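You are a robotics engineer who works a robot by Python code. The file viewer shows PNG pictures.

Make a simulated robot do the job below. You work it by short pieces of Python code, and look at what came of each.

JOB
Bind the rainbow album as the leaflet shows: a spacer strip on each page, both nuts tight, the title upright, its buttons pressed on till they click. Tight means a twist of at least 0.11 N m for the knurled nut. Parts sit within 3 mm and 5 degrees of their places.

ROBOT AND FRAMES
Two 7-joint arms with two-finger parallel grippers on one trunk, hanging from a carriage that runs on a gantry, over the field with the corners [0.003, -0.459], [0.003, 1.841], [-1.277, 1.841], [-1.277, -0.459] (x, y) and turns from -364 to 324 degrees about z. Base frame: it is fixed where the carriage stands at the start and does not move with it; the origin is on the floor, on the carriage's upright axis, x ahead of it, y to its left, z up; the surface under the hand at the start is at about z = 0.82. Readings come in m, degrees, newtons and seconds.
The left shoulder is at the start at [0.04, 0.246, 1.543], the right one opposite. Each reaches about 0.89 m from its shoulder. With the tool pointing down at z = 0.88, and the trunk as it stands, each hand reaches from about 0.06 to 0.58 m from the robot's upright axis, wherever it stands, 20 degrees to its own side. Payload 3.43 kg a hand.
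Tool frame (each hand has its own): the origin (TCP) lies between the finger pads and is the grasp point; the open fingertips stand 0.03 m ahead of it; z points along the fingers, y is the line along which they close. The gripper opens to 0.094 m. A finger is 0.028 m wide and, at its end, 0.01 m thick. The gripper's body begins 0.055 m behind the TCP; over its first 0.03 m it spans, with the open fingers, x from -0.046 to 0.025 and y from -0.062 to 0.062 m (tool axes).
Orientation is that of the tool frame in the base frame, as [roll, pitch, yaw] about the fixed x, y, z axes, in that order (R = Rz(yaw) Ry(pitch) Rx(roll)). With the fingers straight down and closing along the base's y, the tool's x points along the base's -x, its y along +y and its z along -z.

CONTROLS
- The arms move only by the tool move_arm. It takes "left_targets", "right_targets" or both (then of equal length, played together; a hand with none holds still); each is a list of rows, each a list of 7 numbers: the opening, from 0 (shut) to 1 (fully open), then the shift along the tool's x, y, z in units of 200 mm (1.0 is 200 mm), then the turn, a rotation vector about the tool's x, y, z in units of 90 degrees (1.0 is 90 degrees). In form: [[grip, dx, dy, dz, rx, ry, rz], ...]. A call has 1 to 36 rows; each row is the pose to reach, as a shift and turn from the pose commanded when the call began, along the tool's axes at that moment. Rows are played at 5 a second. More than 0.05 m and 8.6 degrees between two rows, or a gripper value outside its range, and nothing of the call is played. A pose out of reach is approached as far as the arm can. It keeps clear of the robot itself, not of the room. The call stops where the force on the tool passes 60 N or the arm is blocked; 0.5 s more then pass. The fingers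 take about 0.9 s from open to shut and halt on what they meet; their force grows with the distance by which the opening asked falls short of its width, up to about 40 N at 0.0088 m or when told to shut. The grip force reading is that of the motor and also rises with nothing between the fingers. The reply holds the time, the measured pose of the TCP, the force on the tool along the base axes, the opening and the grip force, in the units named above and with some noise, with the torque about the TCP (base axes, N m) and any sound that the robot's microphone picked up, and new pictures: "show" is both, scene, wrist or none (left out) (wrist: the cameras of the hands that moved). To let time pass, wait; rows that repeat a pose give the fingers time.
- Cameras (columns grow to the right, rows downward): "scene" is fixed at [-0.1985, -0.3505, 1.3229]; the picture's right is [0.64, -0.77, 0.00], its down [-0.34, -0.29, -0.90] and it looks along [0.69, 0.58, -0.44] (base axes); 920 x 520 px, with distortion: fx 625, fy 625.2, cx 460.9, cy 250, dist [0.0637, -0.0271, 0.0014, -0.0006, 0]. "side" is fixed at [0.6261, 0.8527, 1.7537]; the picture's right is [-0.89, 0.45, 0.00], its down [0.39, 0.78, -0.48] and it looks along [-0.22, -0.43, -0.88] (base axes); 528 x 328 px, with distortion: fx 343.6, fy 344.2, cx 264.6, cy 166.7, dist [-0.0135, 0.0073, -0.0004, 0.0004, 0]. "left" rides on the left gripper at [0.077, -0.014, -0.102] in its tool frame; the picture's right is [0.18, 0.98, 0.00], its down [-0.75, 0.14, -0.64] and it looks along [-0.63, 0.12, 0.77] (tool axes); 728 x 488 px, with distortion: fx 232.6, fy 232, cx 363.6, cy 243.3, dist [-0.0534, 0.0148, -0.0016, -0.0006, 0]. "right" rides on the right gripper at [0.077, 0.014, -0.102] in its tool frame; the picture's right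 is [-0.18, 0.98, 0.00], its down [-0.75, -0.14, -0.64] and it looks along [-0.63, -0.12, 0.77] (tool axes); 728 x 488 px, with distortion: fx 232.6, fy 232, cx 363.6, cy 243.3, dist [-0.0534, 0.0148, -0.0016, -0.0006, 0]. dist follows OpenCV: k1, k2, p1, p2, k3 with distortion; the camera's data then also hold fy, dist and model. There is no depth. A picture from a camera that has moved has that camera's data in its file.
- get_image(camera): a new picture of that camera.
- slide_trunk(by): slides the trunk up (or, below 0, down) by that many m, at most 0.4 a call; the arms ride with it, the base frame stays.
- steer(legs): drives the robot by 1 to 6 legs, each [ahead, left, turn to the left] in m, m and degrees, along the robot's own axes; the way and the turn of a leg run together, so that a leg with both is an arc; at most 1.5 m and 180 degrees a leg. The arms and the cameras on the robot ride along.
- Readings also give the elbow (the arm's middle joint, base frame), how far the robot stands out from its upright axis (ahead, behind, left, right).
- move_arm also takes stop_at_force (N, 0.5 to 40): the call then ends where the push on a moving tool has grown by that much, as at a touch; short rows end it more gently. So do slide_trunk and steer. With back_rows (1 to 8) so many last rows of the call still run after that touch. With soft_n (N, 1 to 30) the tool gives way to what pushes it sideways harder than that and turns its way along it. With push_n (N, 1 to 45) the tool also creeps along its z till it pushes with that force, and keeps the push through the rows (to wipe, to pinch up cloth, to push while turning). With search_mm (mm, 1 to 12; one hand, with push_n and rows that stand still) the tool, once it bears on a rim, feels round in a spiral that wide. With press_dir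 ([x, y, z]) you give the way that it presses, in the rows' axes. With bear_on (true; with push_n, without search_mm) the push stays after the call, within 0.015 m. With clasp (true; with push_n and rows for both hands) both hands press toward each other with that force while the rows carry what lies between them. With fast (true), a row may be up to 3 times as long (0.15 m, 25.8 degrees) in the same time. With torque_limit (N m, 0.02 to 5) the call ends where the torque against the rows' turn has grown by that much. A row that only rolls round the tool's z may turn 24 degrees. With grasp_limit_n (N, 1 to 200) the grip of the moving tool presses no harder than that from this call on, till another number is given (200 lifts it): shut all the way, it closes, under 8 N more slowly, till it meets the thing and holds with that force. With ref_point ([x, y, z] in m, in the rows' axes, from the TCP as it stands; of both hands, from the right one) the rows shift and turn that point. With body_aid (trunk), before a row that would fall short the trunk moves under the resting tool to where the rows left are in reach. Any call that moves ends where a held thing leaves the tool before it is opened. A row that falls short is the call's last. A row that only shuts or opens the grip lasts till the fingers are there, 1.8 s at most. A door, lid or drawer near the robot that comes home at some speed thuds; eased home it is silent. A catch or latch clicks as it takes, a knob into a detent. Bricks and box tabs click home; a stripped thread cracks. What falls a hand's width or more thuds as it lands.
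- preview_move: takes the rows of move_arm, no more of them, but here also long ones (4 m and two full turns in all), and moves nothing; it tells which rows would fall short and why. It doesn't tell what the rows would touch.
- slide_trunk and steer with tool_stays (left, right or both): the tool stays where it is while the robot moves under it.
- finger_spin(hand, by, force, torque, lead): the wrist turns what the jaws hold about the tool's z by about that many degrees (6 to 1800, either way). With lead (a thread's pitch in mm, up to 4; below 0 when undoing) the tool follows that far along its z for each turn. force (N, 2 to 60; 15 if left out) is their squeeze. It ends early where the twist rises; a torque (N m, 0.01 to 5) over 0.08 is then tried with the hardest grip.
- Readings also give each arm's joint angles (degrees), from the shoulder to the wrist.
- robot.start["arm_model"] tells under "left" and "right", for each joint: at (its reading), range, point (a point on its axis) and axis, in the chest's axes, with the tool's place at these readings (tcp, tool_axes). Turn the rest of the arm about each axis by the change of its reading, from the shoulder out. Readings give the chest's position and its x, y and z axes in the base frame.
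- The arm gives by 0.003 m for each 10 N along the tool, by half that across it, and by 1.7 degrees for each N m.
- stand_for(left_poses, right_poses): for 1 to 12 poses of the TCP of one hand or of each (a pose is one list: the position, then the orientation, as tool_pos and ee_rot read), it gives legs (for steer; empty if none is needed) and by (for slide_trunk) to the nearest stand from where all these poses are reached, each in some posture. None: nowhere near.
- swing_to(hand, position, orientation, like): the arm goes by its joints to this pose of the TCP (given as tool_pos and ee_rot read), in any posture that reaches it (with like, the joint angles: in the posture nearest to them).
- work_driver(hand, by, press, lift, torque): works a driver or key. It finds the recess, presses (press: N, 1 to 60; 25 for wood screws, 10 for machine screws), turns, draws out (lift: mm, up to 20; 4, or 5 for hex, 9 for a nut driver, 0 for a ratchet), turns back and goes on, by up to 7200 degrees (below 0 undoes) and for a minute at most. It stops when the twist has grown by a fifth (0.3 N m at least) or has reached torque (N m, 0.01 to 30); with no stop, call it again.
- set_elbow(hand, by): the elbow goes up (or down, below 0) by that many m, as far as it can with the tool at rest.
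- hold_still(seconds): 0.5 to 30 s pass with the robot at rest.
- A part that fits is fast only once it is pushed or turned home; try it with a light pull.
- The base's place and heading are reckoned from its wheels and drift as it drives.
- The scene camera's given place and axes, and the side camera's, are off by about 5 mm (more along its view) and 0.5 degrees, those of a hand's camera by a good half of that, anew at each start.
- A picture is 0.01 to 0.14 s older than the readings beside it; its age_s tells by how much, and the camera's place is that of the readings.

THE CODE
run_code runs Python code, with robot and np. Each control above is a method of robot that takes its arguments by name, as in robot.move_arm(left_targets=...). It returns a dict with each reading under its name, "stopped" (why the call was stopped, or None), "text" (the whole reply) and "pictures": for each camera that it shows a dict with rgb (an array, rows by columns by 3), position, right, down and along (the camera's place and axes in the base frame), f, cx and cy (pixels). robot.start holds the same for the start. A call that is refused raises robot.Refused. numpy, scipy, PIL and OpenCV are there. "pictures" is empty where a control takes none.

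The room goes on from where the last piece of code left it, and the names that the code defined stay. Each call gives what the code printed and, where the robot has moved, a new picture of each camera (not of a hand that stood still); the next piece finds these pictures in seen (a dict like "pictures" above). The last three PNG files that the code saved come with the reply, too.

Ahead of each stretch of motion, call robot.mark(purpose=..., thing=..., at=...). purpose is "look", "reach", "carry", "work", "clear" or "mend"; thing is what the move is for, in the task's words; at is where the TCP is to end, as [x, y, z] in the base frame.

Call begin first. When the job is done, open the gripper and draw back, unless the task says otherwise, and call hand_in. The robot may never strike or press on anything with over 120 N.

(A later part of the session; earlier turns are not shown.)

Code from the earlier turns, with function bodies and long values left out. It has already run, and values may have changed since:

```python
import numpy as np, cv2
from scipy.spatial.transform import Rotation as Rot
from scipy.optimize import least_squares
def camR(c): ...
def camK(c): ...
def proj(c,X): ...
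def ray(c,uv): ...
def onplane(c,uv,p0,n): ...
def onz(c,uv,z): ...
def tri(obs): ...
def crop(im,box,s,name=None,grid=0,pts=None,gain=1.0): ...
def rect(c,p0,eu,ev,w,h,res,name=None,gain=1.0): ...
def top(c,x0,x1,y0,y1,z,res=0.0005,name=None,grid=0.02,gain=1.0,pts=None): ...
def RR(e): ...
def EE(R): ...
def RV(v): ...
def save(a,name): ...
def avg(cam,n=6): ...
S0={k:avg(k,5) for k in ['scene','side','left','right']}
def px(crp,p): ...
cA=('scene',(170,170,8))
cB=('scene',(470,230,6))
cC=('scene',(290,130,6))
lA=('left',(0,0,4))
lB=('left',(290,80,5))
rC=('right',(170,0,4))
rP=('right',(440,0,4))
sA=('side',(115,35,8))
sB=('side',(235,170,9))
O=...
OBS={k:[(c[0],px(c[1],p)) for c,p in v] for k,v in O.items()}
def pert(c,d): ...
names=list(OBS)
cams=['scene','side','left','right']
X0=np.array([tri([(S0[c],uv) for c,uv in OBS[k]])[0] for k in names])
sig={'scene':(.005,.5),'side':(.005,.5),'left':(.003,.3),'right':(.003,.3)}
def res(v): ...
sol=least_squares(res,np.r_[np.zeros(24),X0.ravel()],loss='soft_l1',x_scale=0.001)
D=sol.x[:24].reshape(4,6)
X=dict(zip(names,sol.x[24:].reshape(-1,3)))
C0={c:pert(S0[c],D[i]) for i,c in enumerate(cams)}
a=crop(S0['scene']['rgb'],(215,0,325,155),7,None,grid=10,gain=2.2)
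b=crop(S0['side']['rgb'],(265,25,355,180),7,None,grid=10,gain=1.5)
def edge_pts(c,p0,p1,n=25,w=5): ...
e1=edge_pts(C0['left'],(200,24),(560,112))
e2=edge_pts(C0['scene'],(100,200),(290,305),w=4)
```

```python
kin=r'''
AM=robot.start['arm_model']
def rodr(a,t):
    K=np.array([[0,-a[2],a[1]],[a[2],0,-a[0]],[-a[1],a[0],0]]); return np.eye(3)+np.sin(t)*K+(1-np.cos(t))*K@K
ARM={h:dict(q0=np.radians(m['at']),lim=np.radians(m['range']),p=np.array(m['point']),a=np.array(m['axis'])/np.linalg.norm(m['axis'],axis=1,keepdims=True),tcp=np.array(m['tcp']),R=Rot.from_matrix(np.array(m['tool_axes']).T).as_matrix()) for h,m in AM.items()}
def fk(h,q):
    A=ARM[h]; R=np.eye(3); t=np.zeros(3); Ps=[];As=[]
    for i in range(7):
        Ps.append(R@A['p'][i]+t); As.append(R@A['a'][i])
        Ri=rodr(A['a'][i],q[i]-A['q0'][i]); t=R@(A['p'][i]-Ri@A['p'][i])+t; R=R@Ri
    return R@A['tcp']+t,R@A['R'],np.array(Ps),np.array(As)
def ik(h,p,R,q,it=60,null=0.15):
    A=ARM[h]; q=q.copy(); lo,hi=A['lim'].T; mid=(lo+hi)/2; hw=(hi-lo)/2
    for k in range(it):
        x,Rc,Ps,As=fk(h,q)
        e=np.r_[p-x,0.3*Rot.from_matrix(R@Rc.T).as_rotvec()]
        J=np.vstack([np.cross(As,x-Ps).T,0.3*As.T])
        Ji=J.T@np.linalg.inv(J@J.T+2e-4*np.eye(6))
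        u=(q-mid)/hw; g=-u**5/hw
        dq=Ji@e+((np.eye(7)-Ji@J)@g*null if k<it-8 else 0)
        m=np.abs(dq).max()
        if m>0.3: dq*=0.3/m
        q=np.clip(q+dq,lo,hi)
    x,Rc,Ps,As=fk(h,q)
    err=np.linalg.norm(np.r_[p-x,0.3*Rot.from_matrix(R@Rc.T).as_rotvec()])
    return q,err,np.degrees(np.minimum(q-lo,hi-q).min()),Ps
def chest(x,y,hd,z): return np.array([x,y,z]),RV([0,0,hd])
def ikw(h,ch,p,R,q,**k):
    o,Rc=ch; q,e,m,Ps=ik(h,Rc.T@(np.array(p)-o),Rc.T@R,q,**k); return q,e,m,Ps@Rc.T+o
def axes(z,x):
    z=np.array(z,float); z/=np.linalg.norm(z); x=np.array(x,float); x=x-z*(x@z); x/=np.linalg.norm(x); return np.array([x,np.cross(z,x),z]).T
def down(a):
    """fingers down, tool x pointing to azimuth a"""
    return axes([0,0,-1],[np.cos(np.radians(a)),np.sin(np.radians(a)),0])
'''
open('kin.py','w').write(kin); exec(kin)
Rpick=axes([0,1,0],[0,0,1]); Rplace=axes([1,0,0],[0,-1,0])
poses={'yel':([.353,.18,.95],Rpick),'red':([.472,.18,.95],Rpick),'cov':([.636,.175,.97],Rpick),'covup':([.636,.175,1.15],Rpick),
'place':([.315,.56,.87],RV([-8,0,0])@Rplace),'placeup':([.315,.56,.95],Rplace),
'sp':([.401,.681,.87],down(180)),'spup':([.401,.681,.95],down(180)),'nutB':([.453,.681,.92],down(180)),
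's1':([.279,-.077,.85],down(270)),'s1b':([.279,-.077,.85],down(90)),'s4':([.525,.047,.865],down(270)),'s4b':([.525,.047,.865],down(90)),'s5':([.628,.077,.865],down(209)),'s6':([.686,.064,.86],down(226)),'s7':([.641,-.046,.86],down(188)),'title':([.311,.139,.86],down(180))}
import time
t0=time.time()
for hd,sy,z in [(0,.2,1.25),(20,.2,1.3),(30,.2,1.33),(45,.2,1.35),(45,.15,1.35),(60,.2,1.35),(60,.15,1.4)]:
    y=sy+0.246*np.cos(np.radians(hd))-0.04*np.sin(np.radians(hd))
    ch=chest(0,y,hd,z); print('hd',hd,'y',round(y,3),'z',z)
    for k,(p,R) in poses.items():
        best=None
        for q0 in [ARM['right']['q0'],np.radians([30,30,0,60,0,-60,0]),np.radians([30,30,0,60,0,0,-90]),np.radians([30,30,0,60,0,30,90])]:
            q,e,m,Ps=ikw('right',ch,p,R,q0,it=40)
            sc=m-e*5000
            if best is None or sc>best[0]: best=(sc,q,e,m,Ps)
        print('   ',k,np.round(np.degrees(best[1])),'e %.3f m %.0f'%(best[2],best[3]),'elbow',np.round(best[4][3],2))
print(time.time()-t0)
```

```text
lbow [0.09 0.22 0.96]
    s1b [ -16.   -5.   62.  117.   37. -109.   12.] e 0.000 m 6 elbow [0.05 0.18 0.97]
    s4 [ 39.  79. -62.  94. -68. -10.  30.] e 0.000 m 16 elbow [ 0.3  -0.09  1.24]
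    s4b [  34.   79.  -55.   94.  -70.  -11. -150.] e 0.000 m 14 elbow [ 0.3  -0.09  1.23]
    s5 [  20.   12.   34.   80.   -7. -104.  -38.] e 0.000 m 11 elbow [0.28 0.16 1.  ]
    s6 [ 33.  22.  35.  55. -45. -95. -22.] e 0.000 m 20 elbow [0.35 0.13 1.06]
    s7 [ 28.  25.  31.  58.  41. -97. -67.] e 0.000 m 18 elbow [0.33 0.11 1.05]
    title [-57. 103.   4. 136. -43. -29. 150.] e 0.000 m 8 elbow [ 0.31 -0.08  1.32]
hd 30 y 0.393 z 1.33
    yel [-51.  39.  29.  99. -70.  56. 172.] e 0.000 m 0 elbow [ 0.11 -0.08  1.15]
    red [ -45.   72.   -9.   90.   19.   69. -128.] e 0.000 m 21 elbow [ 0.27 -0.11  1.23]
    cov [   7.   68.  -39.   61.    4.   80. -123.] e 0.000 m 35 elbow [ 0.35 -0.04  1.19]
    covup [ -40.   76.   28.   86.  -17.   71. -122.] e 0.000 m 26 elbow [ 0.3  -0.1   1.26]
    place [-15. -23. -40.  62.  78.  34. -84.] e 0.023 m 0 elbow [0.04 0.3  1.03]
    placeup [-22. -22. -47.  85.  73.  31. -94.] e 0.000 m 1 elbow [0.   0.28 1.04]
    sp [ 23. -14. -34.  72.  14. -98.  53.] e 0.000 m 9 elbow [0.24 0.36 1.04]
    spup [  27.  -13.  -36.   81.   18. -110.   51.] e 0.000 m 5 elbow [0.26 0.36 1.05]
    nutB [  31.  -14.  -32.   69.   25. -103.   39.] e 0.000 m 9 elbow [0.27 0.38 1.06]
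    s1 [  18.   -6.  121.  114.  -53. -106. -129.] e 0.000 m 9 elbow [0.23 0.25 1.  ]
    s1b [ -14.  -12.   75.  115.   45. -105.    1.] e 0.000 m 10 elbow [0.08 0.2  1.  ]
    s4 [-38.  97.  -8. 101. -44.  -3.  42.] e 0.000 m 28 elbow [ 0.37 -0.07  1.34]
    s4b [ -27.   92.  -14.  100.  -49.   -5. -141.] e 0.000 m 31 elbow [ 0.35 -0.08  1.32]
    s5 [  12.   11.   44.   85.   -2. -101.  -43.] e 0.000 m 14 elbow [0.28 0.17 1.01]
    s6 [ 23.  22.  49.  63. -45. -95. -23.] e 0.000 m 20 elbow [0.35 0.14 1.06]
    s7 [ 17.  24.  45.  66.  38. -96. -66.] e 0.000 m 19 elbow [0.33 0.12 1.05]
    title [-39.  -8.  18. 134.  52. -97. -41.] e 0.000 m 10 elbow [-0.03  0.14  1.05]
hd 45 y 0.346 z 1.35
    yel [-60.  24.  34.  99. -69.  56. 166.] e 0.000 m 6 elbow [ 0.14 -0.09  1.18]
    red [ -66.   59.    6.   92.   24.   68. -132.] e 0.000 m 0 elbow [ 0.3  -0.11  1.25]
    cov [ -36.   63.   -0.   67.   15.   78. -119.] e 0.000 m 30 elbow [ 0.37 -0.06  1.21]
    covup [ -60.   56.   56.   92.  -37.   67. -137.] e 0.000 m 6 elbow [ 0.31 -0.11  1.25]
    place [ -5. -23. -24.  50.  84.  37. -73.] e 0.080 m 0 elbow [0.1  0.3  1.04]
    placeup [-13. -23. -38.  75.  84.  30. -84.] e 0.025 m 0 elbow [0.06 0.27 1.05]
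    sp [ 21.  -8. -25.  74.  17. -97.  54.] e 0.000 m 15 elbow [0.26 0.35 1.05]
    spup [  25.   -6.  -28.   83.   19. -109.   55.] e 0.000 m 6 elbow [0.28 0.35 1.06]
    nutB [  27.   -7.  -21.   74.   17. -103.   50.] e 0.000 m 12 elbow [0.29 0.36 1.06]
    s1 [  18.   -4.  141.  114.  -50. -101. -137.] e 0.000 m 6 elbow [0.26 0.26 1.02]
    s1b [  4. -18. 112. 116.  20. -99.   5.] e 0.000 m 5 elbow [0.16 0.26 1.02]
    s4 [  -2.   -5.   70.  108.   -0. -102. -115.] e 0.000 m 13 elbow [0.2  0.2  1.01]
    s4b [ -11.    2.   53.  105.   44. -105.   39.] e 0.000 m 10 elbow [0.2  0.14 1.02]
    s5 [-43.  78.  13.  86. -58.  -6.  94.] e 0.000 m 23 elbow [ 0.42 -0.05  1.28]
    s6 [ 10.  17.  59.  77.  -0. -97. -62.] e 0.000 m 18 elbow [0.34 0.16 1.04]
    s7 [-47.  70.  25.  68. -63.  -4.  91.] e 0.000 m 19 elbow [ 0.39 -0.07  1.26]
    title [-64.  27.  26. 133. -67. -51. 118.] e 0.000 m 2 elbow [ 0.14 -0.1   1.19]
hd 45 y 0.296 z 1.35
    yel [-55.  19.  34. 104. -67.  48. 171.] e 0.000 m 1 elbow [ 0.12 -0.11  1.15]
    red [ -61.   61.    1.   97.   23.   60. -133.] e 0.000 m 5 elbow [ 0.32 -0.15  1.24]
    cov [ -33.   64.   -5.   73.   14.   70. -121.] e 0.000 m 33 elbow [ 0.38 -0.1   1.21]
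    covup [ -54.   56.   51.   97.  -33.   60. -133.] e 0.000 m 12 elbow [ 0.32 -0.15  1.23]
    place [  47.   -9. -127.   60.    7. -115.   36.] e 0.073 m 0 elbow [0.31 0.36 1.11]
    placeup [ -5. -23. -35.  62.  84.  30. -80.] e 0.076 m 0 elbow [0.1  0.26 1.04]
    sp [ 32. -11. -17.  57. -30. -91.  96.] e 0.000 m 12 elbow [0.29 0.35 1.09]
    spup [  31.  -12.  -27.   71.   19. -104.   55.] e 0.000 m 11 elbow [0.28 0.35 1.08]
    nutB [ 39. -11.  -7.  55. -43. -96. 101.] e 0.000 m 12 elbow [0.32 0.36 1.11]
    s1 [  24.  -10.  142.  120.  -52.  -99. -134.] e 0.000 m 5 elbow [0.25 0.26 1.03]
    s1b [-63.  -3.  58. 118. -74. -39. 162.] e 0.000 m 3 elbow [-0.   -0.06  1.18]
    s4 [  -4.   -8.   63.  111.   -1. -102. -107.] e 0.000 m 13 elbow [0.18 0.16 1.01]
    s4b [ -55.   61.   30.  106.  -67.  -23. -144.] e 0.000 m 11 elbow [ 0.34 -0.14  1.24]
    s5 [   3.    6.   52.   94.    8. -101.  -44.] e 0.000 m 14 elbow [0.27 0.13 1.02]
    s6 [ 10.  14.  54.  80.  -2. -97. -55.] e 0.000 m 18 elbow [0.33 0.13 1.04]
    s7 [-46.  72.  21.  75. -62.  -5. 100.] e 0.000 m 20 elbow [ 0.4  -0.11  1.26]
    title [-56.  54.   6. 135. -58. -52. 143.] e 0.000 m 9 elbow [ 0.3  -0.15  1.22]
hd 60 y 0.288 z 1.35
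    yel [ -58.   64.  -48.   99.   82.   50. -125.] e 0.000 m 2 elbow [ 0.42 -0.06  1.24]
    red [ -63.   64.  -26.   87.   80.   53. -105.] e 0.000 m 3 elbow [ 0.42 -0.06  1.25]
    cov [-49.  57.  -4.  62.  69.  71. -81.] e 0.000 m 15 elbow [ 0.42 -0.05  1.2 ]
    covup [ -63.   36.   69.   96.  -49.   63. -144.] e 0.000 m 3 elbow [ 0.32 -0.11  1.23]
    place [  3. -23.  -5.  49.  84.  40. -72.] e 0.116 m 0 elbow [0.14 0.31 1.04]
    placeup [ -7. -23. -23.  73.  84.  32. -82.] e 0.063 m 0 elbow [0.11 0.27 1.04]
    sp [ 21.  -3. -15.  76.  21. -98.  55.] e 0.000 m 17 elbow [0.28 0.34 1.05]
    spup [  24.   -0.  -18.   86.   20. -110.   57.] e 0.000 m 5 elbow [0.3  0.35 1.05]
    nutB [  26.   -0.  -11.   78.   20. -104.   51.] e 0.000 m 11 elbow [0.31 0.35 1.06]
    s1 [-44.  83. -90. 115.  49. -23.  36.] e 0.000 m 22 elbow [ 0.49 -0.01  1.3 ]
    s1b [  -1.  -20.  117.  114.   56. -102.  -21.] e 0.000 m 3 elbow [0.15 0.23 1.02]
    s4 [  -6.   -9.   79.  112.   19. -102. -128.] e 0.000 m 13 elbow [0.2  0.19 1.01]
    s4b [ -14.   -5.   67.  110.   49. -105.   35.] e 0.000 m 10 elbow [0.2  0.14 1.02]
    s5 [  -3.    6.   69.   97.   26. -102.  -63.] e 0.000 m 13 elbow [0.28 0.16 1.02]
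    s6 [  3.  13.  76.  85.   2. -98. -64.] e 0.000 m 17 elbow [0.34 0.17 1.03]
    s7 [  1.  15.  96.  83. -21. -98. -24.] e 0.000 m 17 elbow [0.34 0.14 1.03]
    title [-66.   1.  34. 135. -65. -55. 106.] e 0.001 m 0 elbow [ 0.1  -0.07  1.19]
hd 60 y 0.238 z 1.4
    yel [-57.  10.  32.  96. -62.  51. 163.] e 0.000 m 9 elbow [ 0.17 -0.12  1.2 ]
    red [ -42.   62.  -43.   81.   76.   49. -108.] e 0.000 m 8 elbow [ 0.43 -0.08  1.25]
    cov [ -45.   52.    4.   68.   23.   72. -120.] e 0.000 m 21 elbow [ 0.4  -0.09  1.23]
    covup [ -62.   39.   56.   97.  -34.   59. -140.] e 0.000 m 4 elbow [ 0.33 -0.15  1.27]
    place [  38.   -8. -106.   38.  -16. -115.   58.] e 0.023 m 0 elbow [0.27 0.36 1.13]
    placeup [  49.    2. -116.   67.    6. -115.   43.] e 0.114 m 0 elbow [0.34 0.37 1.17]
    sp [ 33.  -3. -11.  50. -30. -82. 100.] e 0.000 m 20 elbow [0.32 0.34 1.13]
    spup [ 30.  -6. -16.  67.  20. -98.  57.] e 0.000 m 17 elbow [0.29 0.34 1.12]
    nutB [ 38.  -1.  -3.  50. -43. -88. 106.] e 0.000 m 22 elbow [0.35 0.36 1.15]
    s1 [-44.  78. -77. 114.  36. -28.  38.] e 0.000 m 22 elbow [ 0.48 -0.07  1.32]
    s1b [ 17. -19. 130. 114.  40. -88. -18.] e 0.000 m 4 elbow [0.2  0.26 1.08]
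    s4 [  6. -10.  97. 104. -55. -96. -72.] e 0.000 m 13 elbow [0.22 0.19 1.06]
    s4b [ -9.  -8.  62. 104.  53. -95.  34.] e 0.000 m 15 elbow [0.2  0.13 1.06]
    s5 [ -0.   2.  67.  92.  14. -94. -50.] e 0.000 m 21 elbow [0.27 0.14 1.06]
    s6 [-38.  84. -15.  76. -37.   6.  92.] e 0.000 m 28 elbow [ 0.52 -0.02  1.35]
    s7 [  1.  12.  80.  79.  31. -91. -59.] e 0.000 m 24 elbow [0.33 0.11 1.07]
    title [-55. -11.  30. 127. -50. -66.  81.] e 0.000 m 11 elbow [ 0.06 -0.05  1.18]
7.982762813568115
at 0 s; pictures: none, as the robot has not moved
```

```python
kin2=r'''
def boxd(P,lo,hi):
    d=np.maximum(np.maximum(np.array(lo)-P,P-np.array(hi)),0); return np.linalg.norm(d,axis=-1)
def envd(P):
    d=np.minimum(boxd(P,[.345,.18,.8],[.645,.36,1.0]),boxd(P,[.268,-.35,.78],[.8,1.25,.84]))
    for k in range(5): d=np.minimum(d,boxd(P,[.545+k*.03,.385,.8],[.8,.86,.82+(k+1)*.055]))
    return d
def armclear(Ps):
    s=np.linspace(0,1,7)[:,None]
    P=np.vstack([Ps[1]+(Ps[3]-Ps[1])*s,Ps[3]+(Ps[4]-Ps[3])*s,Ps[5:6]])
    return (envd(P)-0.055).min()
def Rpk(al): return RV([-al,0,0])@axes([0,1,0],[0,0,1])
def Rpl(al,be): return RV([-be,0,0])@RV([0,0,al])@axes([1,0,0],[0,-1,0])
'''
open('kin2.py','w').write(kin2); exec(kin2)
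print(Rpk(20),Rpl(20,8))
def keyposes(al):
    return {'yel':([.353,.185,.95],Rpk(al)),'red':([.472,.185,.95],Rpk(al)),'cov':([.636,.18,.97],Rpk(al)),'ora^':([.592,.185,1.13],Rpk(al)),'yel^':([.353,.185,1.1],Rpk(al)),
'place':([.318,.565,.862],Rpl(al,8)),'place^':([.318,.565,.93],Rpl(al,8)),
'sp':([.401,.681,.868],down(0)),'sp^':([.401,.681,.94],down(0)),'nutB':([.453,.681,.90],down(-40)),
's1':([.279,-.077,.85],down(270)),'s4':([.525,.047,.865],down(270)),'s6':([.686,.064,.857],down(46)),'s7':([.641,-.046,.856],down(8)),'title':([.311,.139,.857],down(180))}
seeds=[np.radians(s) for s in ([10,10,40,80,0,-95,-100],[-30,70,0,90,0,60,-120],[-10,-15,-40,70,60,30,-90],[-30,80,0,100,-50,0,40],[20,-10,-30,70,15,-98,-120])]
def evalst(hd,sy,z,al,verbose=False):
    y=sy+0.246*np.cos(np.radians(hd))-0.04*np.sin(np.radians(hd)); ch=chest(0,y,hd,z); out={}
    for k,(p,R) in keyposes(al).items():
        best=None
        for q0 in seeds:
            q,e,m,Ps=ikw('right',ch,p,R,q0,it=30)
            cl=armclear(Ps); sc=min(m,cl*500)-max(e-.001,0)*1000
            if best is None or sc>best[0]: best=(sc,q,e,m,Ps,cl)
            if sc>20: break
        out[k]=best
        if verbose: print('   ',k,np.round(np.degrees(best[1])),'e %.3f m %.0f cl %.3f'%(best[2],best[3],best[5]),'elbow',np.round(best[4][3],2))
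    return out
t0=time.time()
for al in [10,35]:
  for hd in [15,30,45]:
    for sy in [.15,.22,.29]:
      for z in [1.32,1.40]:
        o=evalst(hd,sy,z,al); w=sorted((round(v[0]),k) for k,v in o.items())[:4]
        print(al,hd,sy,z,w)
print(time.time()-t0)
```

```text
[[ 0.      1.      0.    ]
 [ 0.342   0.      0.9397]
 [ 0.9397  0.     -0.342 ]] [[ 0.342   0.      0.9397]
 [-0.9305 -0.1392  0.3387]
 [ 0.1308 -0.9903 -0.0476]]
10 15 0.15 1.32 [(-78, 'nutB'), (-67, 'sp^'), (-60, 'sp'), (6, 'place')]
10 15 0.15 1.4 [(-122, 'nutB'), (-98, 'sp'), (-76, 'place'), (-59, 'sp^')]
10 15 0.22 1.32 [(3, 'nutB'), (5, 'sp'), (5, 'sp^'), (8, 'title')]
10 15 0.22 1.4 [(-44, 's6'), (1, 's7'), (3, 'nutB'), (5, 'sp^')]
10 15 0.29 1.32 [(1, 's7'), (5, 's6'), (8, 'title'), (9, 'nutB')]
10 15 0.29 1.4 [(-89, 's6'), (-52, 's7'), (-6, 'cov'), (8, 'title')]
10 30 0.15 1.32 [(0, 's1'), (2, 'place'), (2, 'place^'), (3, 'sp^')]
10 30 0.15 1.4 [(-117, 'place'), (1, 'place^'), (5, 'nutB'), (5, 's1')]
10 30 0.22 1.32 [(6, 'sp^'), (8, 'place'), (8, 'title'), (11, 'nutB')]
10 30 0.22 1.4 [(3, 'place'), (8, 'place^'), (8, 'title'), (11, 'nutB')]
10 30 0.29 1.32 [(5, 'ora^'), (7, 'nutB'), (7, 'title'), (8, 'yel^')]
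10 30 0.29 1.4 [(4, 'yel^'), (7, 'title'), (10, 'place'), (11, 'sp^')]
10 45 0.15 1.32 [(-32, 'place'), (-3, 'place^'), (3, 'yel^'), (4, 'title')]
10 45 0.15 1.4 [(-45, 'place^'), (1, 'place'), (2, 's1'), (8, 'title')]
10 45 0.22 1.32 [(2, 'place'), (3, 'title'), (4, 'yel^'), (5, 'red')]
10 45 0.22 1.4 [(-23, 'place'), (1, 'place^'), (1, 'yel^'), (2, 'title')]
10 45 0.29 1.32 [(-41, 'red'), (-34, 'yel'), (-1, 'title'), (0, 'yel^')]
10 45 0.29 1.4 [(-75, 'yel^'), (0, 'ora^'), (3, 'place'), (5, 'title')]
35 15 0.15 1.32 [(-78, 'nutB'), (-67, 'sp^'), (-60, 'sp'), (5, 'yel^')]
35 15 0.15 1.4 [(-122, 'nutB'), (-98, 'sp'), (-59, 'sp^'), (6, 's6')]
35 15 0.22 1.32 [(3, 'nutB'), (5, 'sp'), (5, 'sp^'), (8, 'title')]
35 15 0.22 1.4 [(-44, 's6'), (1, 's7'), (3, 'nutB'), (5, 'sp^')]
35 15 0.29 1.32 [(1, 's7'), (5, 's6'), (8, 'title'), (9, 'nutB')]
35 15 0.29 1.4 [(-89, 's6'), (-52, 's7'), (5, 'ora^'), (8, 'title')]
35 30 0.15 1.32 [(-25, 'yel^'), (0, 's1'), (3, 'sp^'), (4, 'nutB')]
35 30 0.15 1.4 [(5, 'nutB'), (5, 's1'), (5, 'sp'), (5, 'sp^')]
35 30 0.22 1.32 [(4, 'yel^'), (6, 'sp^'), (8, 'title'), (11, 'nutB')]
35 30 0.22 1.4 [(8, 'title'), (11, 'nutB'), (11, 'yel^'), (12, 's1')]
35 30 0.29 1.32 [(7, 'nutB'), (7, 'title'), (9, 'sp^'), (10, 's1')]
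35 30 0.29 1.4 [(7, 'title'), (11, 'sp^'), (17, 'nutB'), (18, 's7')]
35 45 0.15 1.32 [(-76, 'yel^'), (4, 'title'), (8, 'sp^'), (9, 's4')]
35 45 0.15 1.4 [(0, 'yel^'), (2, 's1'), (8, 'title'), (13, 'sp^')]
35 45 0.22 1.32 [(-6, 'yel^'), (3, 'title'), (6, 's4'), (7, 'sp^')]
35 45 0.22 1.4 [(2, 'title'), (7, 'yel^'), (12, 's1'), (14, 'sp^')]
35 45 0.29 1.32 [(-1, 'title'), (4, 's4'), (6, 'nutB'), (8, 'sp^')]
35 45 0.29 1.4 [(5, 'title'), (10, 's4'), (10, 'sp^'), (11, 'yel^')]
25.607285261154175
at 0 s; pictures: none, as the robot has not moved
```

```python
mot=r'''
from scipy.spatial.transform import Slerp
from scipy.ndimage import gaussian_filter1d
def ang(Ra,Rb): return np.degrees(np.linalg.norm(Rot.from_matrix(Ra.T@Rb).as_rotvec()))
def W(p,R,g,v=0.04,w=7.5): return dict(p=np.array(p,float),R=np.array(R),g=g,v=v,w=w)
def plan(start,wps,blend=0.9,n=None):
    """rows (p,R,g) through the waypoints; v (m) and w (deg) are the steps per row on the leg that ends there; corners are rounded"""
    pts=[start]+wps; T=[0.]
    for a,b in zip(pts[:-1],pts[1:]):
        T.append(T[-1]+max(np.linalg.norm(b['p']-a['p'])/b['v'],ang(a['R'],b['R'])/b['w'],abs(b['g']-a['g'])/0.25,1e-3))
    T=np.array(T); pad=1.6*blend; dt=0.02
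    t=np.arange(-pad-4*blend,T[-1]+pad+4*blend+dt,dt); tc=np.clip(t,0,T[-1])
    P=np.array([np.interp(tc,T,[q['p'][i] for q in pts]) for i in range(3)]).T; G=np.interp(tc,T,[q['g'] for q in pts])
    Q=Slerp(T,Rot.from_matrix([q['R'] for q in pts]))(tc).as_quat()
    for i in range(1,len(Q)):
        if Q[i]@Q[i-1]<0: Q[i]*=-1
    if blend>0:
        P=gaussian_filter1d(P,blend/dt,axis=0,mode='nearest'); Q=gaussian_filter1d(Q,blend/dt,axis=0,mode='nearest'); G=gaussian_filter1d(G,blend/dt,mode='nearest')
    t0,t1=-0.7*blend,T[-1]+pad
    N=n or max(int(np.ceil(t1-t0)),1); out=[]
    for tt in np.linspace(t0,t1,N+1)[1:]:
        i=int(round((tt-t[0])/dt)); i=min(i,len(t)-1); out.append((P[i],Rot.from_quat(Q[i]).as_matrix(),float(np.clip(G[i],0,1))))
    out[-1]=(wps[-1]['p'],wps[-1]['R'],wps[-1]['g'])
    return out
def torows(start,path):
    return [[float(g)]+list(map(float,start['R'].T@(p-start['p'])/0.2))+list(map(float,Rot.from_matrix(start['R'].T@R).as_rotvec()/(np.pi/2))) for p,R,g in path]
def boxpts(lo,hi,n=(3,3,3)):
    return np.array(np.meshgrid(*[np.linspace(a,b,k) for a,b,k in zip(lo,hi,n)])).reshape(3,-1).T
def handpts(g,h='right'):
    o=g*0.047; s=1 if h=='right' else -1
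    fin=np.vstack([boxpts([-.014,sg*o,.008],[.014,sg*(o+.010),.03],(3,2,3)) for sg in (1,-1)]+[boxpts([-.014,sg*o,-.055],[.014,sg*(o+.015),.008],(3,2,5)) for sg in (1,-1)])
    body=np.vstack([boxpts([-.025,-.052,-.1],[.025,.052,-.055],(3,7,3)),boxpts([-.046,-.025,-.1],[-.025,.025,-.06]),boxpts([-.04,-.04,-.15],[.04,.04,-.1]),boxpts([.055,s*.014-.02,-.135],[.105,s*.014+.02,-.09])])
    return fin,body
PX=dict(yel=.353,blu=.3925,pin=.432,red=.472,pur=.5115,gre=.552,ora=.592,cov=.635)
RACK=set(PX)
def envd2(P,skip=(),parts=False):
    ds={'table':boxd(P,[.268,-.35,.78],[.8,1.25,.82]),'tray':boxd(P,[.287,-.047,.8],[.665,.371,.828]),'slots':boxd(P,[.345,.168,.8],[.64,.365,.852]),
        'board':boxd(P,[.29,.499,.8],[.512,.721,.834]),'album':boxd(P,[.303,.515,.8],[.5,.706,.839]),'wall':boxd(P,[.8,-1,0],[2,2,3])}
    for k in RACK:
        if k not in skip: ds[k]=boxd(P,[PX[k]-.005,.179,.8],[PX[k]+.003,.355,1.0 if k=='cov' else .99])
    ds['leaf']=np.min([boxd(P,[.54+k*.014,.385,.8],[.8,.86,.82+(k+1)*.028]) for k in range(10)],0)
    for k in skip: ds.pop(k,None)
    if parts: return ds
    return np.min(list(ds.values()),0)
def mind(P,skip=(),r=0):
    ds=envd2(P,skip,True); k=min(ds,key=lambda k:ds[k].min()); return round((ds[k].min()-r)*1000),k
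def simulate(h,ch,q,path,held=None,skip=(),verbose=False,null=0.05):
    worst={}; 
    for i,(p,R,g) in enumerate(path):
        q,e,m,Ps=ikw(h,ch,p,R,q,it=16,null=null)
        s=np.linspace(0,1,8)[:,None]; AP=np.vstack([Ps[1]+(Ps[3]-Ps[1])*s,Ps[3]+(Ps[4]-Ps[3])*s,Ps[5:6]])
        fin,body=handpts(g,h)
        cur={'err':(-round(e*1000),''),'lim':(round(m),''),'arm':mind(AP,skip,.055),'body':mind(body@R.T+p,skip),'fin':mind(fin@R.T+p,skip)}
        if held is not None: cur['held']=mind(held@R.T+p,skip)
        if verbose: print(i,np.round(p,3),np.round(np.degrees(q)),np.round(Ps[3],2),cur)
        for k,v in cur.items():
            if k not in worst or v[0]<worst[k][0]: worst[k]=(v[0],v[1],i)
    return q,worst,Ps
'''
open('mot.py','w').write(mot); exec(mot)
AL=25
def pagepts(p,R,x):
    return (boxpts([x-.004,.185,.829],[x+.001,.349,.979],(2,9,9))-p)@R
def cycle(ch,q,pg,sp,sa,verbose=False):
    Rk=Rpk(AL); pk=np.array([PX[pg]-.002,.186,.955]); pre=pk-0.06*Rk[:,2]
    Rl=Rpl(AL,8); pl=np.array([.320,.566,.875]); hov=pl+[0,0,.045]
    out=[]
    held=pagepts(pk,Rk,PX[pg])
    path=plan(W(pre,Rk,.25),[W(pk,Rk,.25)]); q,w,Ps=simulate('right',ch,q,path,skip=(pg,)); out.append(('pick',len(path),w,np.round(np.degrees(q)),Ps[3]))
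    sl=Slerp([0,1],Rot.from_matrix([Rk,Rl]))
    path=plan(W(pk,Rk,0),[W(pk+[0,0,.19],Rk,0),W([.36,.36,1.13],sl(.55).as_matrix(),0),W([.31,.53,1.01],sl(.9).as_matrix(),0),W(hov,Rl,0),W(pl,Rl,0)])
    q,w,Ps=simulate('right',ch,q,path,held,skip=(pg,'slots','tray'),verbose=verbose); out.append(('carry',len(path),w,np.round(np.degrees(q)),Ps[3]))
    RACK.discard(pg)
    Rs=down(sa); sl=Slerp([0,1],Rot.from_matrix([Rl,Rs])); sp=np.array(sp)
    path=plan(W(pl,Rl,.12),[W(pl-.06*Rl[:,2],Rl,.12),W([.25,.44,.99],sl(.2).as_matrix(),.12),W([.29,.28,1.06],sl(.55).as_matrix(),.3),W([.6*sp[0]+.4*.29,.08,1.03],sl(.9).as_matrix(),.35),W(sp+[0,0,.06],Rs,.35),W(sp,Rs,.35)])
    q,w,Ps=simulate('right',ch,q,path,verbose=verbose); out.append(('tostrip',len(path),w,np.round(np.degrees(q)),Ps[3]))
    Rt=down(0); sl=Slerp([0,1],Rot.from_matrix([Rs,Rt])); held=boxpts([-.082,-.011,.024],[.082,.011,.028],(9,2,1))
    path=plan(W(sp,Rs,0),[W(sp+[0,0,.06],Rs,0),W([.5*sp[0]+.2,.1,1.06],sl(.2).as_matrix(),0),W([.41,.44,1.06],sl(.7).as_matrix(),0),W([.401,.681,.95],Rt,0),W([.401,.681,.875],Rt,0)])
    q,w,Ps=simulate('right',ch,q,path,held,verbose=verbose,skip=('tray','table')); out.append(('strip',len(path),w,np.round(np.degrees(q)),Ps[3]))
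    return q,out
def back(ch,q,pg,verbose=False):
    Rk=Rpk(AL); pk=np.array([PX[pg]-.002,.186,.955]); pre=pk-0.06*Rk[:,2]; Rt=down(0); sl=Slerp([0,1],Rot.from_matrix([Rt,Rk]))
    path=plan(W([.401,.681,.875],Rt,.35),[W([.401,.681,.94],Rt,.35),W([.41,.44,1.06],sl(.3).as_matrix(),.35),W([pk[0],.13,1.06],sl(.8).as_matrix(),.25),W(pre,Rk,.25)])
    q,w,Ps=simulate('right',ch,q,path,verbose=verbose); return q,[('back',len(path),w,np.round(np.degrees(q)),Ps[3])]
for hd,sy,z in [(30,.27,1.40)]:
    RACK=set(PX)
    y=sy+0.246*np.cos(np.radians(hd))-0.04*np.sin(np.radians(hd)); ch=chest(0,y,hd,z); print(hd,y,z)
    Rk=Rpk(AL); q=ikw('right',ch,np.array([.47,.186,.955])-.06*Rk[:,2],Rk,seeds[1])[0]
    seq=[('red',[.427,-.031,.86],268),('ora',[.478,.015,.865],280),('yel',[.525,.047,.865],270),('gre',[.628,.077,.86],29),('blu',[.686,.064,.856],46),('pur',[.641,-.046,.856],8),('pin',[.279,-.077,.85],271)]
    for i,(pg,sp,sa) in enumerate(seq):
        q,o=cycle(ch,q,pg,sp,sa); q,o2=back(ch,q,seq[i+1][0] if i<6 else 'cov')
        for r in o+o2: print(pg,r[0],r[1],' '.join('%s %d%s@%d'%(k,*v) for k,v in r[2].items()),r[3],np.round(r[4],2))
RACK=set(PX)
```

```text
30 0.46304224933097193 1.4
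red pick 4 err 0@0 lim 2@0 arm 120pin@3 body 34pin@3 fin 8pin@1 [ -52.   67.   14.   86.  -36.   53. -166.] [ 0.25 -0.04  1.3 ]
red carry 25 err 0@0 lim 1@2 arm 82table@24 body 7table@24 fin 19album@24 held 15album@24 [ -35.  -17.  -14.   85.   10.   37. -113.] [-0.04  0.28  1.12]
red tostrip 23 err -128@10 lim 0@6 arm 101table@0 body 14table@0 fin 2tray@22 [-47.  99. -36.  91.  -7.   5.  39.] [ 0.36 -0.    1.41]
red strip 26 err -385@25 lim 0@16 arm 159leaf@25 body 83leaf@25 fin 6album@25 held 12album@25 [-66. 147.  45. 100. -40.  -6.  31.] [0.48 0.27 1.5 ]
red back 23 err -363@0 lim 0@0 arm 155wall@22 body 80pur@14 fin 16ora@21 [   4.   81.  -56.   62.    6.   72. -131.] [ 0.34 -0.    1.32]
ora pick 4 err 0@0 lim 38@2 arm 119cov@3 body 33cov@3 fin 8gre@1 [  13.   78.  -64.   66.    2.   65. -134.] [0.35 0.01 1.31]
ora carry 25 err 0@0 lim 5@16 arm 82table@24 body 7table@24 fin 19album@24 held 15album@24 [-16.   6. -58.  76.  68.  18. -77.] [0.09 0.23 1.07]
ora tostrip 23 err -124@10 lim 0@8 arm 101table@0 body 14table@0 fin 7tray@22 [-63. 103. -14.  91. -13.   5.  32.] [0.39 0.02 1.4 ]
ora strip 25 err -385@24 lim 0@15 arm 132pur@0 body 83leaf@24 fin 6album@24 held 12album@24 [-66. 147.  45. 100. -40.  -6.  31.] [0.48 0.27 1.5 ]
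ora back 22 err -363@0 lim 0@0 arm 162yel@13 body 82yel@13 fin 16yel@20 [ -10.   94.  -89.   95.   55.   51. -127.] [ 0.33 -0.02  1.4 ]
yel pick 4 err 0@0 lim 33@0 arm 120blu@3 body 34blu@3 fin 10blu@1 [  -8.   92.  -84.  100.   42.   45. -136.] [ 0.33 -0.02  1.38]
yel carry 25 err 0@0 lim 6@12 arm 82table@24 body 7table@24 fin 19album@24 held 15album@24 [-16.   5. -57.  76.  67.  18. -77.] [0.09 0.23 1.07]
yel tostrip 24 err -124@10 lim 0@8 arm 93gre@23 body 14table@0 fin 7tray@23 [-66. 108.  -1.  87. -15.   8.  47.] [0.41 0.05 1.41]
yel strip 25 err -385@24 lim 0@15 arm 103pur@0 body 77gre@2 fin 6album@24 held 12album@24 [-66. 147.  45. 100. -40.  -6.  31.] [0.48 0.27 1.5 ]
yel back 22 err -363@0 lim 0@0 arm 162pin@13 body 84pur@13 fin 16gre@20 [  -2.   85.  -62.   69.   30.   67. -116.] [ 0.34 -0.01  1.34]
gre pick 4 err 0@0 lim 45@3 arm 120pur@3 body 34pur@3 fin 9pur@1 [   7.   82.  -66.   74.   16.   61. -127.] [ 0.34 -0.01  1.33]
gre carry 25 err 0@0 lim 6@13 arm 82table@24 body 7table@24 fin 19album@24 held 15album@24 [-16.   6. -57.  76.  67.  18. -77.] [0.09 0.23 1.07]
gre tostrip 26 err -189@25 lim 0@8 arm 61wall@25 body 14table@0 fin 2tray@25 [-66. 123.  -1.  73.  -6.  21. -58.] [0.46 0.12 1.45]
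gre strip 26 err -385@25 lim 0@0 arm 73wall@0 body 45cov@0 fin 6album@25 held 12album@25 [-66. 147.  45. 100. -40.  -6.  31.] [0.48 0.27 1.5 ]
gre back 22 err -364@0 lim 0@0 arm 164blu@13 body 83blu@13 fin 16blu@20 [  -8.   94.  -85.   91.   53.   53. -123.] [ 0.33 -0.02  1.39]
blu pick 4 err 0@0 lim 36@0 arm 120pin@3 body 34pin@3 fin 10pin@1 [  -6.   91.  -81.   97.   39.   48. -131.] [ 0.33 -0.02  1.38]
blu carry 25 err 0@0 lim 6@13 arm 82table@24 body 7table@24 fin 19album@24 held 15album@24 [-16.   5. -57.  76.  67.  18. -77.] [0.09 0.23 1.07]
blu tostrip 28 err -262@27 lim 0@9 arm 3wall@27 body 14table@0 fin 0tray@27 [-66. 125.  -0.  61.  -1.  30. -71.] [0.46 0.13 1.45]
blu strip 27 err -385@26 lim 0@0 arm 9wall@0 body 18wall@0 fin 6album@26 held 12album@26 [-66. 147.  45. 100. -40.  -6.  31.] [0.48 0.27 1.5 ]
blu back 22 err -363@0 lim 0@0 arm 162pin@13 body 82pin@13 fin 16pur@20 [  -3.   88.  -70.   75.   42.   63. -113.] [ 0.33 -0.02  1.36]
pur pick 4 err 0@0 lim 47@3 arm 132pin@3 body 41pin@3 fin 48pin@1 [   2.   86.  -69.   81.   25.   57. -125.] [ 0.34 -0.01  1.35]
pur carry 25 err 0@0 lim 6@13 arm 82table@24 body 7table@24 fin 19album@24 held 15album@24 [-16.   5. -57.  76.  67.  18. -77.] [0.09 0.23 1.07]
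pur tostrip 27 err -257@26 lim 0@8 arm 41wall@26 body 14table@0 fin 0tray@26 [-66. 114.  -0.  57.  -0.  33. -44.] [0.43 0.07 1.43]
pur strip 27 err -385@26 lim 0@0 arm 38wall@0 body 51wall@0 fin 6album@26 held 12album@26 [-66. 147.  45. 100. -40.  -6.  31.] [0.48 0.27 1.5 ]
pur back 22 err -364@0 lim 0@0 arm 165leaf@0 body 85pin@13 fin 16pin@20 [  -6.   93.  -81.   87.   50.   55. -118.] [ 0.33 -0.02  1.38]
pin pick 4 err 0@0 lim 39@0 arm 152tray@3 body 103slots@3 fin 78slots@3 [  -4.   90.  -77.   92.   36.   50. -128.] [ 0.33 -0.02  1.37]
pin carry 25 err 0@0 lim 6@13 arm 82table@24 body 7table@24 fin 19album@24 held 15album@24 [-16.   5. -57.  76.  67.  18. -77.] [0.09 0.23 1.07]
pin tostrip 24 err -126@10 lim 0@8 arm 100table@0 body 14table@0 fin 0table@23 [-36.  95. -69.  96.  16.  -2.  30.] [ 0.33 -0.02  1.39]
pin strip 27 err -385@26 lim 0@8 arm 159leaf@26 body 83leaf@26 fin 6album@26 held 12album@26 [-66. 147.  45. 100. -40.  -6.  31.] [0.48 0.27 1.5 ]
pin back 23 err -363@0 lim 0@0 arm 112wall@22 body 89cov@15 fin 15cov@20 [  28.   75.  -71.   48.  -18.   78. -148.] [0.37 0.03 1.3 ]
at 0 s; pictures: none, as the robot has not moved
```

```python
st0=W([0.3902,0.0332,1.073],down(180),1)
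def emu(ch,path):
    o,Rc=ch; c0=np.array([0.0007,0.0001,1.5423])
    return [(Rc.T@(p-o)+c0,Rc.T@R,g) for p,R,g in path]
ch=chest(0,.463,30,1.40)
Rk=Rpk(AL); pk=np.array([.47,.186,.955]); pre=pk-0.06*Rk[:,2]; Rl=Rpl(AL,8); pl=np.array([.320,.566,.875])
sl=Slerp([0,1],Rot.from_matrix([Rk,Rl]))
path=[(np.array([.39,.033,1.074]),down(180),1),(pre+[0,0,.14],Rk,1),(pre,Rk,1),(pk,Rk,1),(pk+[0,0,.19],Rk,1),(np.array([.4,.38,1.13]),sl(.55).as_matrix(),1),(pl+[0,0,.05],Rl,1),(pl,Rl,1)]
t0=time.time()
r=robot.preview_move(right_targets=torows(st0,emu(ch,path))); print(time.time()-t0); print(r)
```

```text
2.4416985511779785
{'stopped': None, 'text': "right hand would fall short: row 1, 2, 3, 4, 5, 6, 7, 8 (row 1: the arm would meet the robot's body; short by 0.408 m and 18.0 degrees; another posture of the arm reaches the last pose; with body_aid the robot looks for a place from which the rows are in reach)", 'right hand would fall short': "row 1, 2, 3, 4, 5, 6, 7, 8 (row 1: the arm would meet the robot's body; short by 0.408 m and 18.0 degrees; another posture of the arm reaches the last pose; with body_aid the robot looks for a place from which the rows are in reach)", 'pictures': {}}
at 0 s; pictures: scene, side
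```

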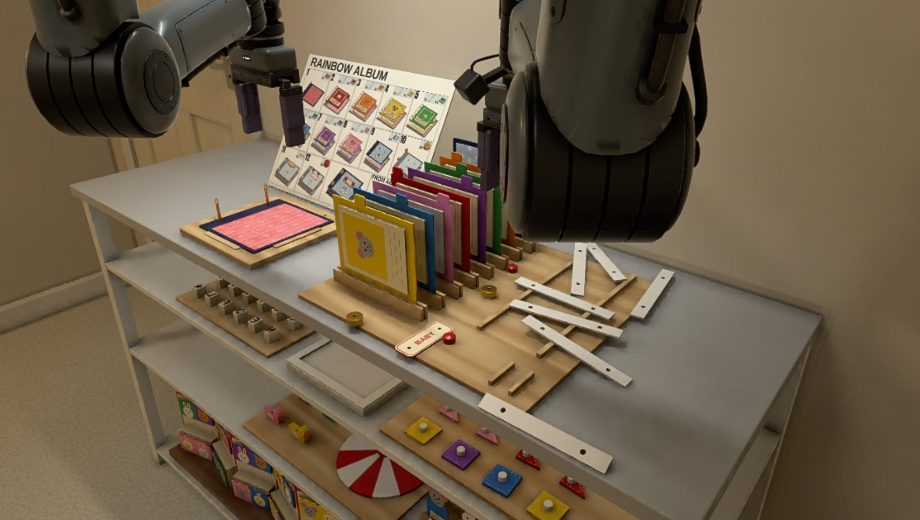

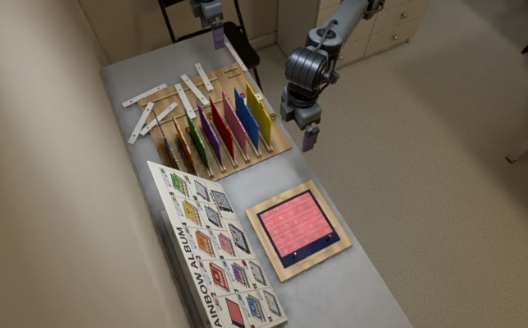

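```python
kin3=r'''
def bfk(h,Q):
    A=ARM[h]; N=len(Q); R=np.tile(np.eye(3),(N,1,1)); t=np.zeros((N,3)); Ps=np.zeros((N,7,3)); As=np.zeros((N,7,3))
    for i in range(7):
        a=A['a'][i]; p=A['p'][i]; Ps[:,i]=R@p+t; As[:,i]=R@a
        K=np.array([[0,-a[2],a[1]],[a[2],0,-a[0]],[-a[1],a[0],0]]); th=(Q[:,i]-A['q0'][i])[:,None,None]
        Ri=np.eye(3)+np.sin(th)*K+(1-np.cos(th))*(K@K)
        t=np.einsum('nij,nj->ni',R,p-Ri@p)+t; R=R@Ri
    return R@A['tcp']+t,R@A['R'],Ps,As
def bik(h,ch,p,R,Q,it=40):
    o,Rc=ch; p=Rc.T@(np.array(p)-o); R=Rc.T@R; lo,hi=ARM[h]['lim'].T; Q=Q.copy()
    for k in range(it):
        x,Rr,Ps,As=bfk(h,Q)
        e=np.c_[p-x,0.3*Rot.from_matrix(R@Rr.transpose(0,2,1)).as_rotvec()]
        if k==it-1: break
        J=np.concatenate([np.cross(As,x[:,None]-Ps),0.3*As],2).transpose(0,2,1)
        dq=np.einsum('nji,nj->ni',J,np.linalg.solve(J@J.transpose(0,2,1)+2e-4*np.eye(6),e[...,None])[...,0])
        dq*=np.minimum(1,0.5/np.abs(dq).max(1,keepdims=True).clip(1e-9)); Q=np.clip(Q+dq,lo,hi)
    return Q,np.linalg.norm(e,axis=1),Ps@Rc.T+o
def swivel(Ps):
    u=Ps[...,5,:]-Ps[...,1,:]; u=u/np.linalg.norm(u,axis=-1,keepdims=True); e=Ps[...,3,:]-Ps[...,1,:]
    d=np.array([0,0,-1.])+u*u[...,2:3]; d/=np.linalg.norm(d,axis=-1,keepdims=True); r=np.cross(d,u)
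    return np.degrees(np.arctan2((e*r).sum(-1),(e*d).sum(-1)))
rng=np.random.default_rng(0)
def sols(h,ch,p,R,n=300):
    lo,hi=ARM[h]['lim'].T; Q=lo+(hi-lo)*rng.random((n,7)); Q[:,0]=np.radians(rng.uniform(-50,70,n)); Q[:,1]=np.radians(rng.uniform(-10,80,n))
    Q,e,Ps=bik(h,ch,p,R,Q); ok=e<5e-4; Q=Q[ok]; Ps=Ps[ok]
    m=np.degrees(np.minimum(Q-lo,hi-Q).min(1)) if len(Q) else np.zeros(0)
    return Q,Ps,m
def station(hd,sy,z):
    return chest(0,sy+0.246*np.cos(np.radians(hd))-0.04*np.sin(np.radians(hd)),hd,z)
'''
open('kin3.py','w').write(kin3); exec(kin3)
def kp(al):
    return {'yel':([.353,.185,.955],Rpk(al)),'red':([.472,.185,.955],Rpk(al)),'cov':([.636,.18,.97],Rpk(al)),'red^':([.472,.185,1.13],Rpk(al)),'yel^':([.353,.185,1.1],Rpk(al)),
'place':([.318,.565,.872],Rpl(al,8)),'place^':([.318,.565,.93],Rpl(al,8)),
'sp0':([.401,.681,.868],down(0)),'sp0^':([.401,.681,.94],down(0)),'sp180':([.401,.681,.868],down(180)),'over':([.45,.27,1.05],RV([0,-15,0])@down(-45)),
's1':([.279,-.077,.85],down(270)),'s4':([.525,.047,.865],down(270)),'s4b':([.525,.047,.865],down(90)),'s6':([.686,.064,.857],down(46)),'s7':([.641,-.046,.856],down(8)),'title':([.311,.139,.857],down(180))}
def show(hd,sy,z,al):
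    ch=station(hd,sy,z); print('== hd',hd,'sy',sy,'z',z,'al',al)
    for k,(p,R) in kp(al).items():
        Q,Ps,m=sols('right',ch,p,R); 
        if len(Q)==0: print(k,'none'); continue
        D=np.degrees(Q); cl=np.array([armclear(P) for P in Ps])
        ok=(m>6)&(D[:,1]+0.2*np.maximum(D[:,0],0)>-4)&(cl>0.02)&(D[:,1]<85)
        sw=swivel(Ps[ok]); D=D[ok]; o=np.argsort(sw)
        if len(o)==0: print(k,'no good'); continue
        print('%-6s'%k,' | '.join('%4.0f %s'%(sw[i],np.round(D[i]).astype(int).tolist()) for i in o[[0,len(o)//2,-1]]))
show(30,.27,1.40,25); show(15,.27,1.33,25); show(35,.29,1.44,40)
```

```text
== hd 30 sy 0.27 z 1.4 al 25
yel no good
red     124 [-55, 71, 11, 87, -26, 54, -160] |  126 [-57, 72, 11, 88, -21, 55, -157] |  130 [-60, 75, 9, 88, -12, 55, -152]
cov      28 [27, 49, -71, 11, 76, 97, -61] |  126 [28, 71, -61, 50, -38, 70, -162] |  180 [47, 56, -84, 19, -75, 84, 161]
red^     88 [-58, 53, 59, 105, -74, 44, -163] |   88 [-59, 53, 59, 105, -73, 44, -162] |  169 [156, 62, 115, 106, 65, 47, -104]
yel^   -178 [159, 64, 99, 120, 58, 46, -129] | -178 [159, 64, 99, 120, 58, 46, -129] | -178 [159, 64, 99, 120, 58, 46, -129]
place   -43 [-28, -3, -36, 81, 43, 31, -91] |  -27 [-19, 4, -52, 76, 62, 22, -79] |  -12 [-10, 8, -68, 72, 77, 10, -71]
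place^  -43 [-33, -2, -36, 96, 39, 26, -100] |  -25 [-23, 8, -53, 92, 61, 17, -89] |   -8 [-11, 13, -70, 89, 77, 7, -82]
sp0       3 [16, -7, -22, 74, -37, -91, -90] |   73 [50, 6, -73, 61, -77, -40, -16] |  136 [82, -4, -135, 72, -45, 5, 21]
sp0^      1 [14, -7, -31, 87, 7, -103, -126] |  104 [73, 8, -102, 77, -73, -13, 8] |  141 [95, -3, -137, 84, -43, 9, 29]
sp180     4 [16, -7, -22, 73, -38, -91, 91] |   20 [26, -5, -26, 62, -74, -82, 130] |  140 [84, -6, -139, 73, -42, 7, -156]
over no good
s1     -160 [124, 85, 128, 96, 18, -2, 33] |    1 [-2, -1, 90, 93, 45, -92, 164] |   98 [-60, 26, 50, 90, -64, -27, -31]
s4     -134 [82, 31, 140, 83, 43, -2, 93] |  100 [-27, 62, 11, 78, -66, -21, 5] |  146 [80, 84, -137, 85, -33, 3, 33]
s4b    -135 [83, 32, 141, 83, 43, -1, -88] |    2 [6, 11, 72, 79, -64, -93, 111] |  146 [82, 84, -140, 85, -33, 3, -147]
s6     -179 [52, 50, -86, 16, -59, 17, -136] |   -8 [26, 25, 46, 45, 16, -80, 97] |  179 [58, 42, 139, 16, 59, 17, 1]
s7     -178 [46, 59, -98, 20, -48, 31, -93] |  -52 [35, 36, 65, 25, 45, -64, 91] |  171 [61, 64, -135, 38, -22, 37, -63]
title no good
== hd 15 sy 0.27 z 1.33 al 25
yel no good
red     109 [-8, 76, -18, 86, -50, 52, -165] |  115 [-2, 82, -31, 88, -36, 55, -157] |  120 [16, 85, -54, 89, -25, 57, -150]
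cov      32 [50, 43, -92, 12, 69, 99, -61] |  124 [71, 62, -115, 52, 3, 75, -122] |  132 [68, 56, -100, 40, -48, 77, -165]
red^     84 [-28, 72, 37, 100, -77, 48, -156] |   90 [-41, 75, 43, 101, -69, 51, -153] |  163 [144, 49, 139, 101, 71, 50, -87]
yel^   -180 [142, 45, 122, 119, 70, 48, -111] |   86 [-59, 56, 61, 119, -75, 47, -158] |  177 [146, 47, 122, 120, 67, 49, -112]
place   -46 [-37, -3, -30, 100, 15, 23, -111] |  -19 [-21, 12, -56, 97, 48, 15, -94] |   11 [1, 18, -88, 91, 77, -1, -80]
place^  -43 [-39, 0, -36, 111, 20, 16, -113] |  -14 [-21, 16, -60, 108, 52, 8, -100] |   11 [1, 21, -87, 105, 77, -4, -91]
sp0      96 [68, -4, -95, 66, -77, -19, -6] |  111 [76, -6, -109, 69, -69, -7, 1] |  140 [92, -15, -135, 75, -46, 12, 19]
sp0^    107 [81, -3, -101, 76, -78, -6, 5] |  137 [99, -11, -127, 83, -53, 14, 20] |  150 [107, -16, -137, 85, -39, 20, 29]
sp180   135 [89, -13, -130, 74, -51, 9, -164] |  136 [90, -13, -131, 74, -50, 10, -164] |  142 [93, -16, -136, 76, -44, 13, -159]
over    108 [107, 72, -114, 135, -77, -16, 31] |  112 [117, 70, -125, 135, -73, -15, 31] |  118 [128, 67, -139, 136, -67, -14, 32]
s1     -176 [138, 67, 130, 103, 4, 4, 30] |  -13 [11, 2, 95, 100, -47, -105, -124] |  174 [159, 72, 119, 103, -7, 4, 23]
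s4     -146 [97, 19, 140, 84, 39, 11, 89] |  114 [45, 74, -69, 78, -65, -6, 16] |  137 [96, 71, -139, 83, -47, 7, 29]
s4b    -147 [97, 20, 141, 84, 37, 12, -92] |  118 [55, 75, -82, 79, -62, -4, -162] |  135 [94, 71, -136, 82, -48, 6, -152]
s6     -165 [73, 34, -140, 19, -45, 45, -109] |  -39 [51, 21, 29, 25, 40, -75, 75] |   81 [52, 35, 5, 15, -46, -67, 161]
s7     -138 [68, 42, -139, 14, -40, 51, -78] |  -78 [53, 33, 38, 14, 40, -68, 102] |   16 [38, 36, 32, 31, -23, -80, 163]
title no good
== hd 35 sy 0.29 z 1.44 al 40
yel no good
red no good
cov     120 [15, 64, -24, 36, -77, 40, 164] |  131 [11, 78, -55, 60, -24, 56, -151] |  150 [59, 74, -138, 55, 44, 54, -100]
red^   -175 [146, 56, 111, 111, 62, 35, -112] | -166 [134, 53, 115, 109, 72, 32, -109] | -166 [134, 53, 115, 109, 72, 32, -109]
yel^   -151 [122, 59, 113, 122, 74, 27, -131] | -148 [118, 58, 114, 121, 77, 26, -131] | -148 [118, 58, 114, 121, 77, 26, -131]
place   -46 [-32, -4, -17, 81, 11, 36, -101] |  -20 [-22, 10, -46, 76, 48, 27, -76] |   10 [-3, 17, -82, 67, 77, 5, -57]
place^  -47 [-39, -3, -18, 96, 9, 28, -105] |  -16 [-25, 16, -48, 92, 48, 19, -83] |   11 [-6, 24, -79, 86, 75, 4, -69]
sp0      -3 [10, -6, -26, 75, 15, -86, -133] |   29 [25, 3, -33, 63, -67, -73, -50] |  139 [79, -1, -140, 72, -39, 4, 24]
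sp0^     -1 [9, -5, -22, 88, -8, -98, -114] |   91 [61, 15, -90, 76, -75, -25, 3] |  141 [91, 1, -141, 85, -40, 5, 31]
sp180    -2 [10, -6, -26, 75, 14, -86, 48] |   26 [23, 2, -30, 64, -65, -75, 126] |  138 [79, 0, -140, 72, -40, 3, -156]
over   -141 [108, 1, 140, 138, 39, -35, 50] |   96 [-45, 68, 24, 136, -78, -41, 18] |  106 [-59, 76, 31, 137, -68, -39, 20]
s1     -160 [-53, 84, -54, 86, 17, 0, 31] |  -25 [10, 12, 113, 77, 69, -75, 124] |  101 [-59, 22, 49, 80, -58, -24, -40]
s4     -117 [66, 32, 137, 74, 52, -11, 104] |  105 [-34, 58, 14, 73, -59, -18, -1] |  159 [64, 83, -134, 80, -20, 7, 38]
s4b    -122 [69, 34, 141, 75, 49, -8, -79] |   14 [-3, 14, 72, 73, -57, -82, 110] |  159 [65, 83, -135, 80, -20, 7, -142]
s6     -180 [46, 54, -107, 21, -39, 33, -114] |  -31 [30, 30, 59, 29, 31, -66, 78] |  174 [58, 57, -141, 36, -13, 37, -84]
s7     -180 [40, 61, -132, 25, -1, 44, -45] | -116 [33, 56, -110, 11, -23, 47, -69] |  180 [40, 61, -135, 25, 2, 44, -42]
title no good
at 0 s; pictures: none, as the robot has not moved
```

```python
# leaflet plane
tl=tri([(C0['scene'],px((260,40,6),(300,84))),(C0['scene'],px((260,40,6),(300,84.1)))])[0] if False else None
br=tri([(C0['left'],px((290,80,5),(103,757))),(C0['side'],px((110,40,4),(447,575)))]); 
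bl=tri([(C0['left'],px((290,80,5),(1097,903))),(C0['side'],px((110,40,4),(712,1128))),(C0['scene'],px((170,170,8),(787,128)))])
tr=tri([(C0['scene'],px((260,40,6),(1185,248))),(C0['side'],px((115,35,8),(256,1006)))])
print(br,bl,tr)
eu=np.array([0,-1,0.]); ev=br[0]-tr[0]; ev[1]=0; H=np.linalg.norm(ev); ev/=H
p0=tr[0].copy(); p0[1]=bl[0][1]; Wd=bl[0][1]-br[0][1]
sc=avg('scene',12); sc2=dict(C0['scene']); sc2['rgb']=sc['rgb']
rect(sc2,p0,eu,ev,Wd,H,0.00032,'a.png')
rect(C0['right'],p0+eu*Wd*.4,eu,ev,Wd*.6,H,0.00032,'b.png',gain=1.3)
# yellow page face
rect(sc2,[.349,.365,1.0],[0,-1,0],[0,0,-1],.2,.18,0.0002,'c.png',gain=1.3)
# gripper body in tool frame
ct={'position':np.array([.077,.014,-.102]),'right':np.array([-.1837,.983,0]),'down':np.array([-.7541,-.141,-.6415]),'along':np.array([-.6305,-.1178,.7671]),'f':232.6,'fy':232,'cx':363.6,'cy':243.3,'dist':S0['right']['dist']}
print(onplane(ct,[(210,305),(524,268),(181,364),(566,331),(190,372),(560,346)],[.025,0,0],[1,0,0]))
print(onplane(ct,[px((170,0,4),(472,803)),px((170,0,4),(530,938)),px((170,0,4),(1094,700)),px((170,0,4),(1090,858))],[0,0,.03],[0,0,1]))
```

```text
(array([0.5371, 0.3891, 0.8289]), [[-0.3, 0.1], [0.1, 0.2]]) (array([0.5413, 0.8118, 0.8227]), [[-0.5, -0.3], [-0.1, 0.2], [-0.4, -0.4]]) (array([0.6901, 0.3892, 1.0863]), [[0.6, -0.4], [0.5, 0.3]])
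[[ 0.025  -0.0459 -0.0588]
 [ 0.025   0.0487 -0.0591]
 [ 0.025  -0.0442 -0.0775]
 [ 0.025   0.0481 -0.0776]
 [ 0.025  -0.0401 -0.0797]
 [ 0.025   0.0451 -0.0806]]
[[ 0.013  -0.0477  0.03  ]
 [-0.0149 -0.0481  0.03  ]
 [ 0.0125  0.0503  0.03  ]
 [-0.016   0.0505  0.03  ]]
at 0 s; pictures: a.png, b.png, c.png
```

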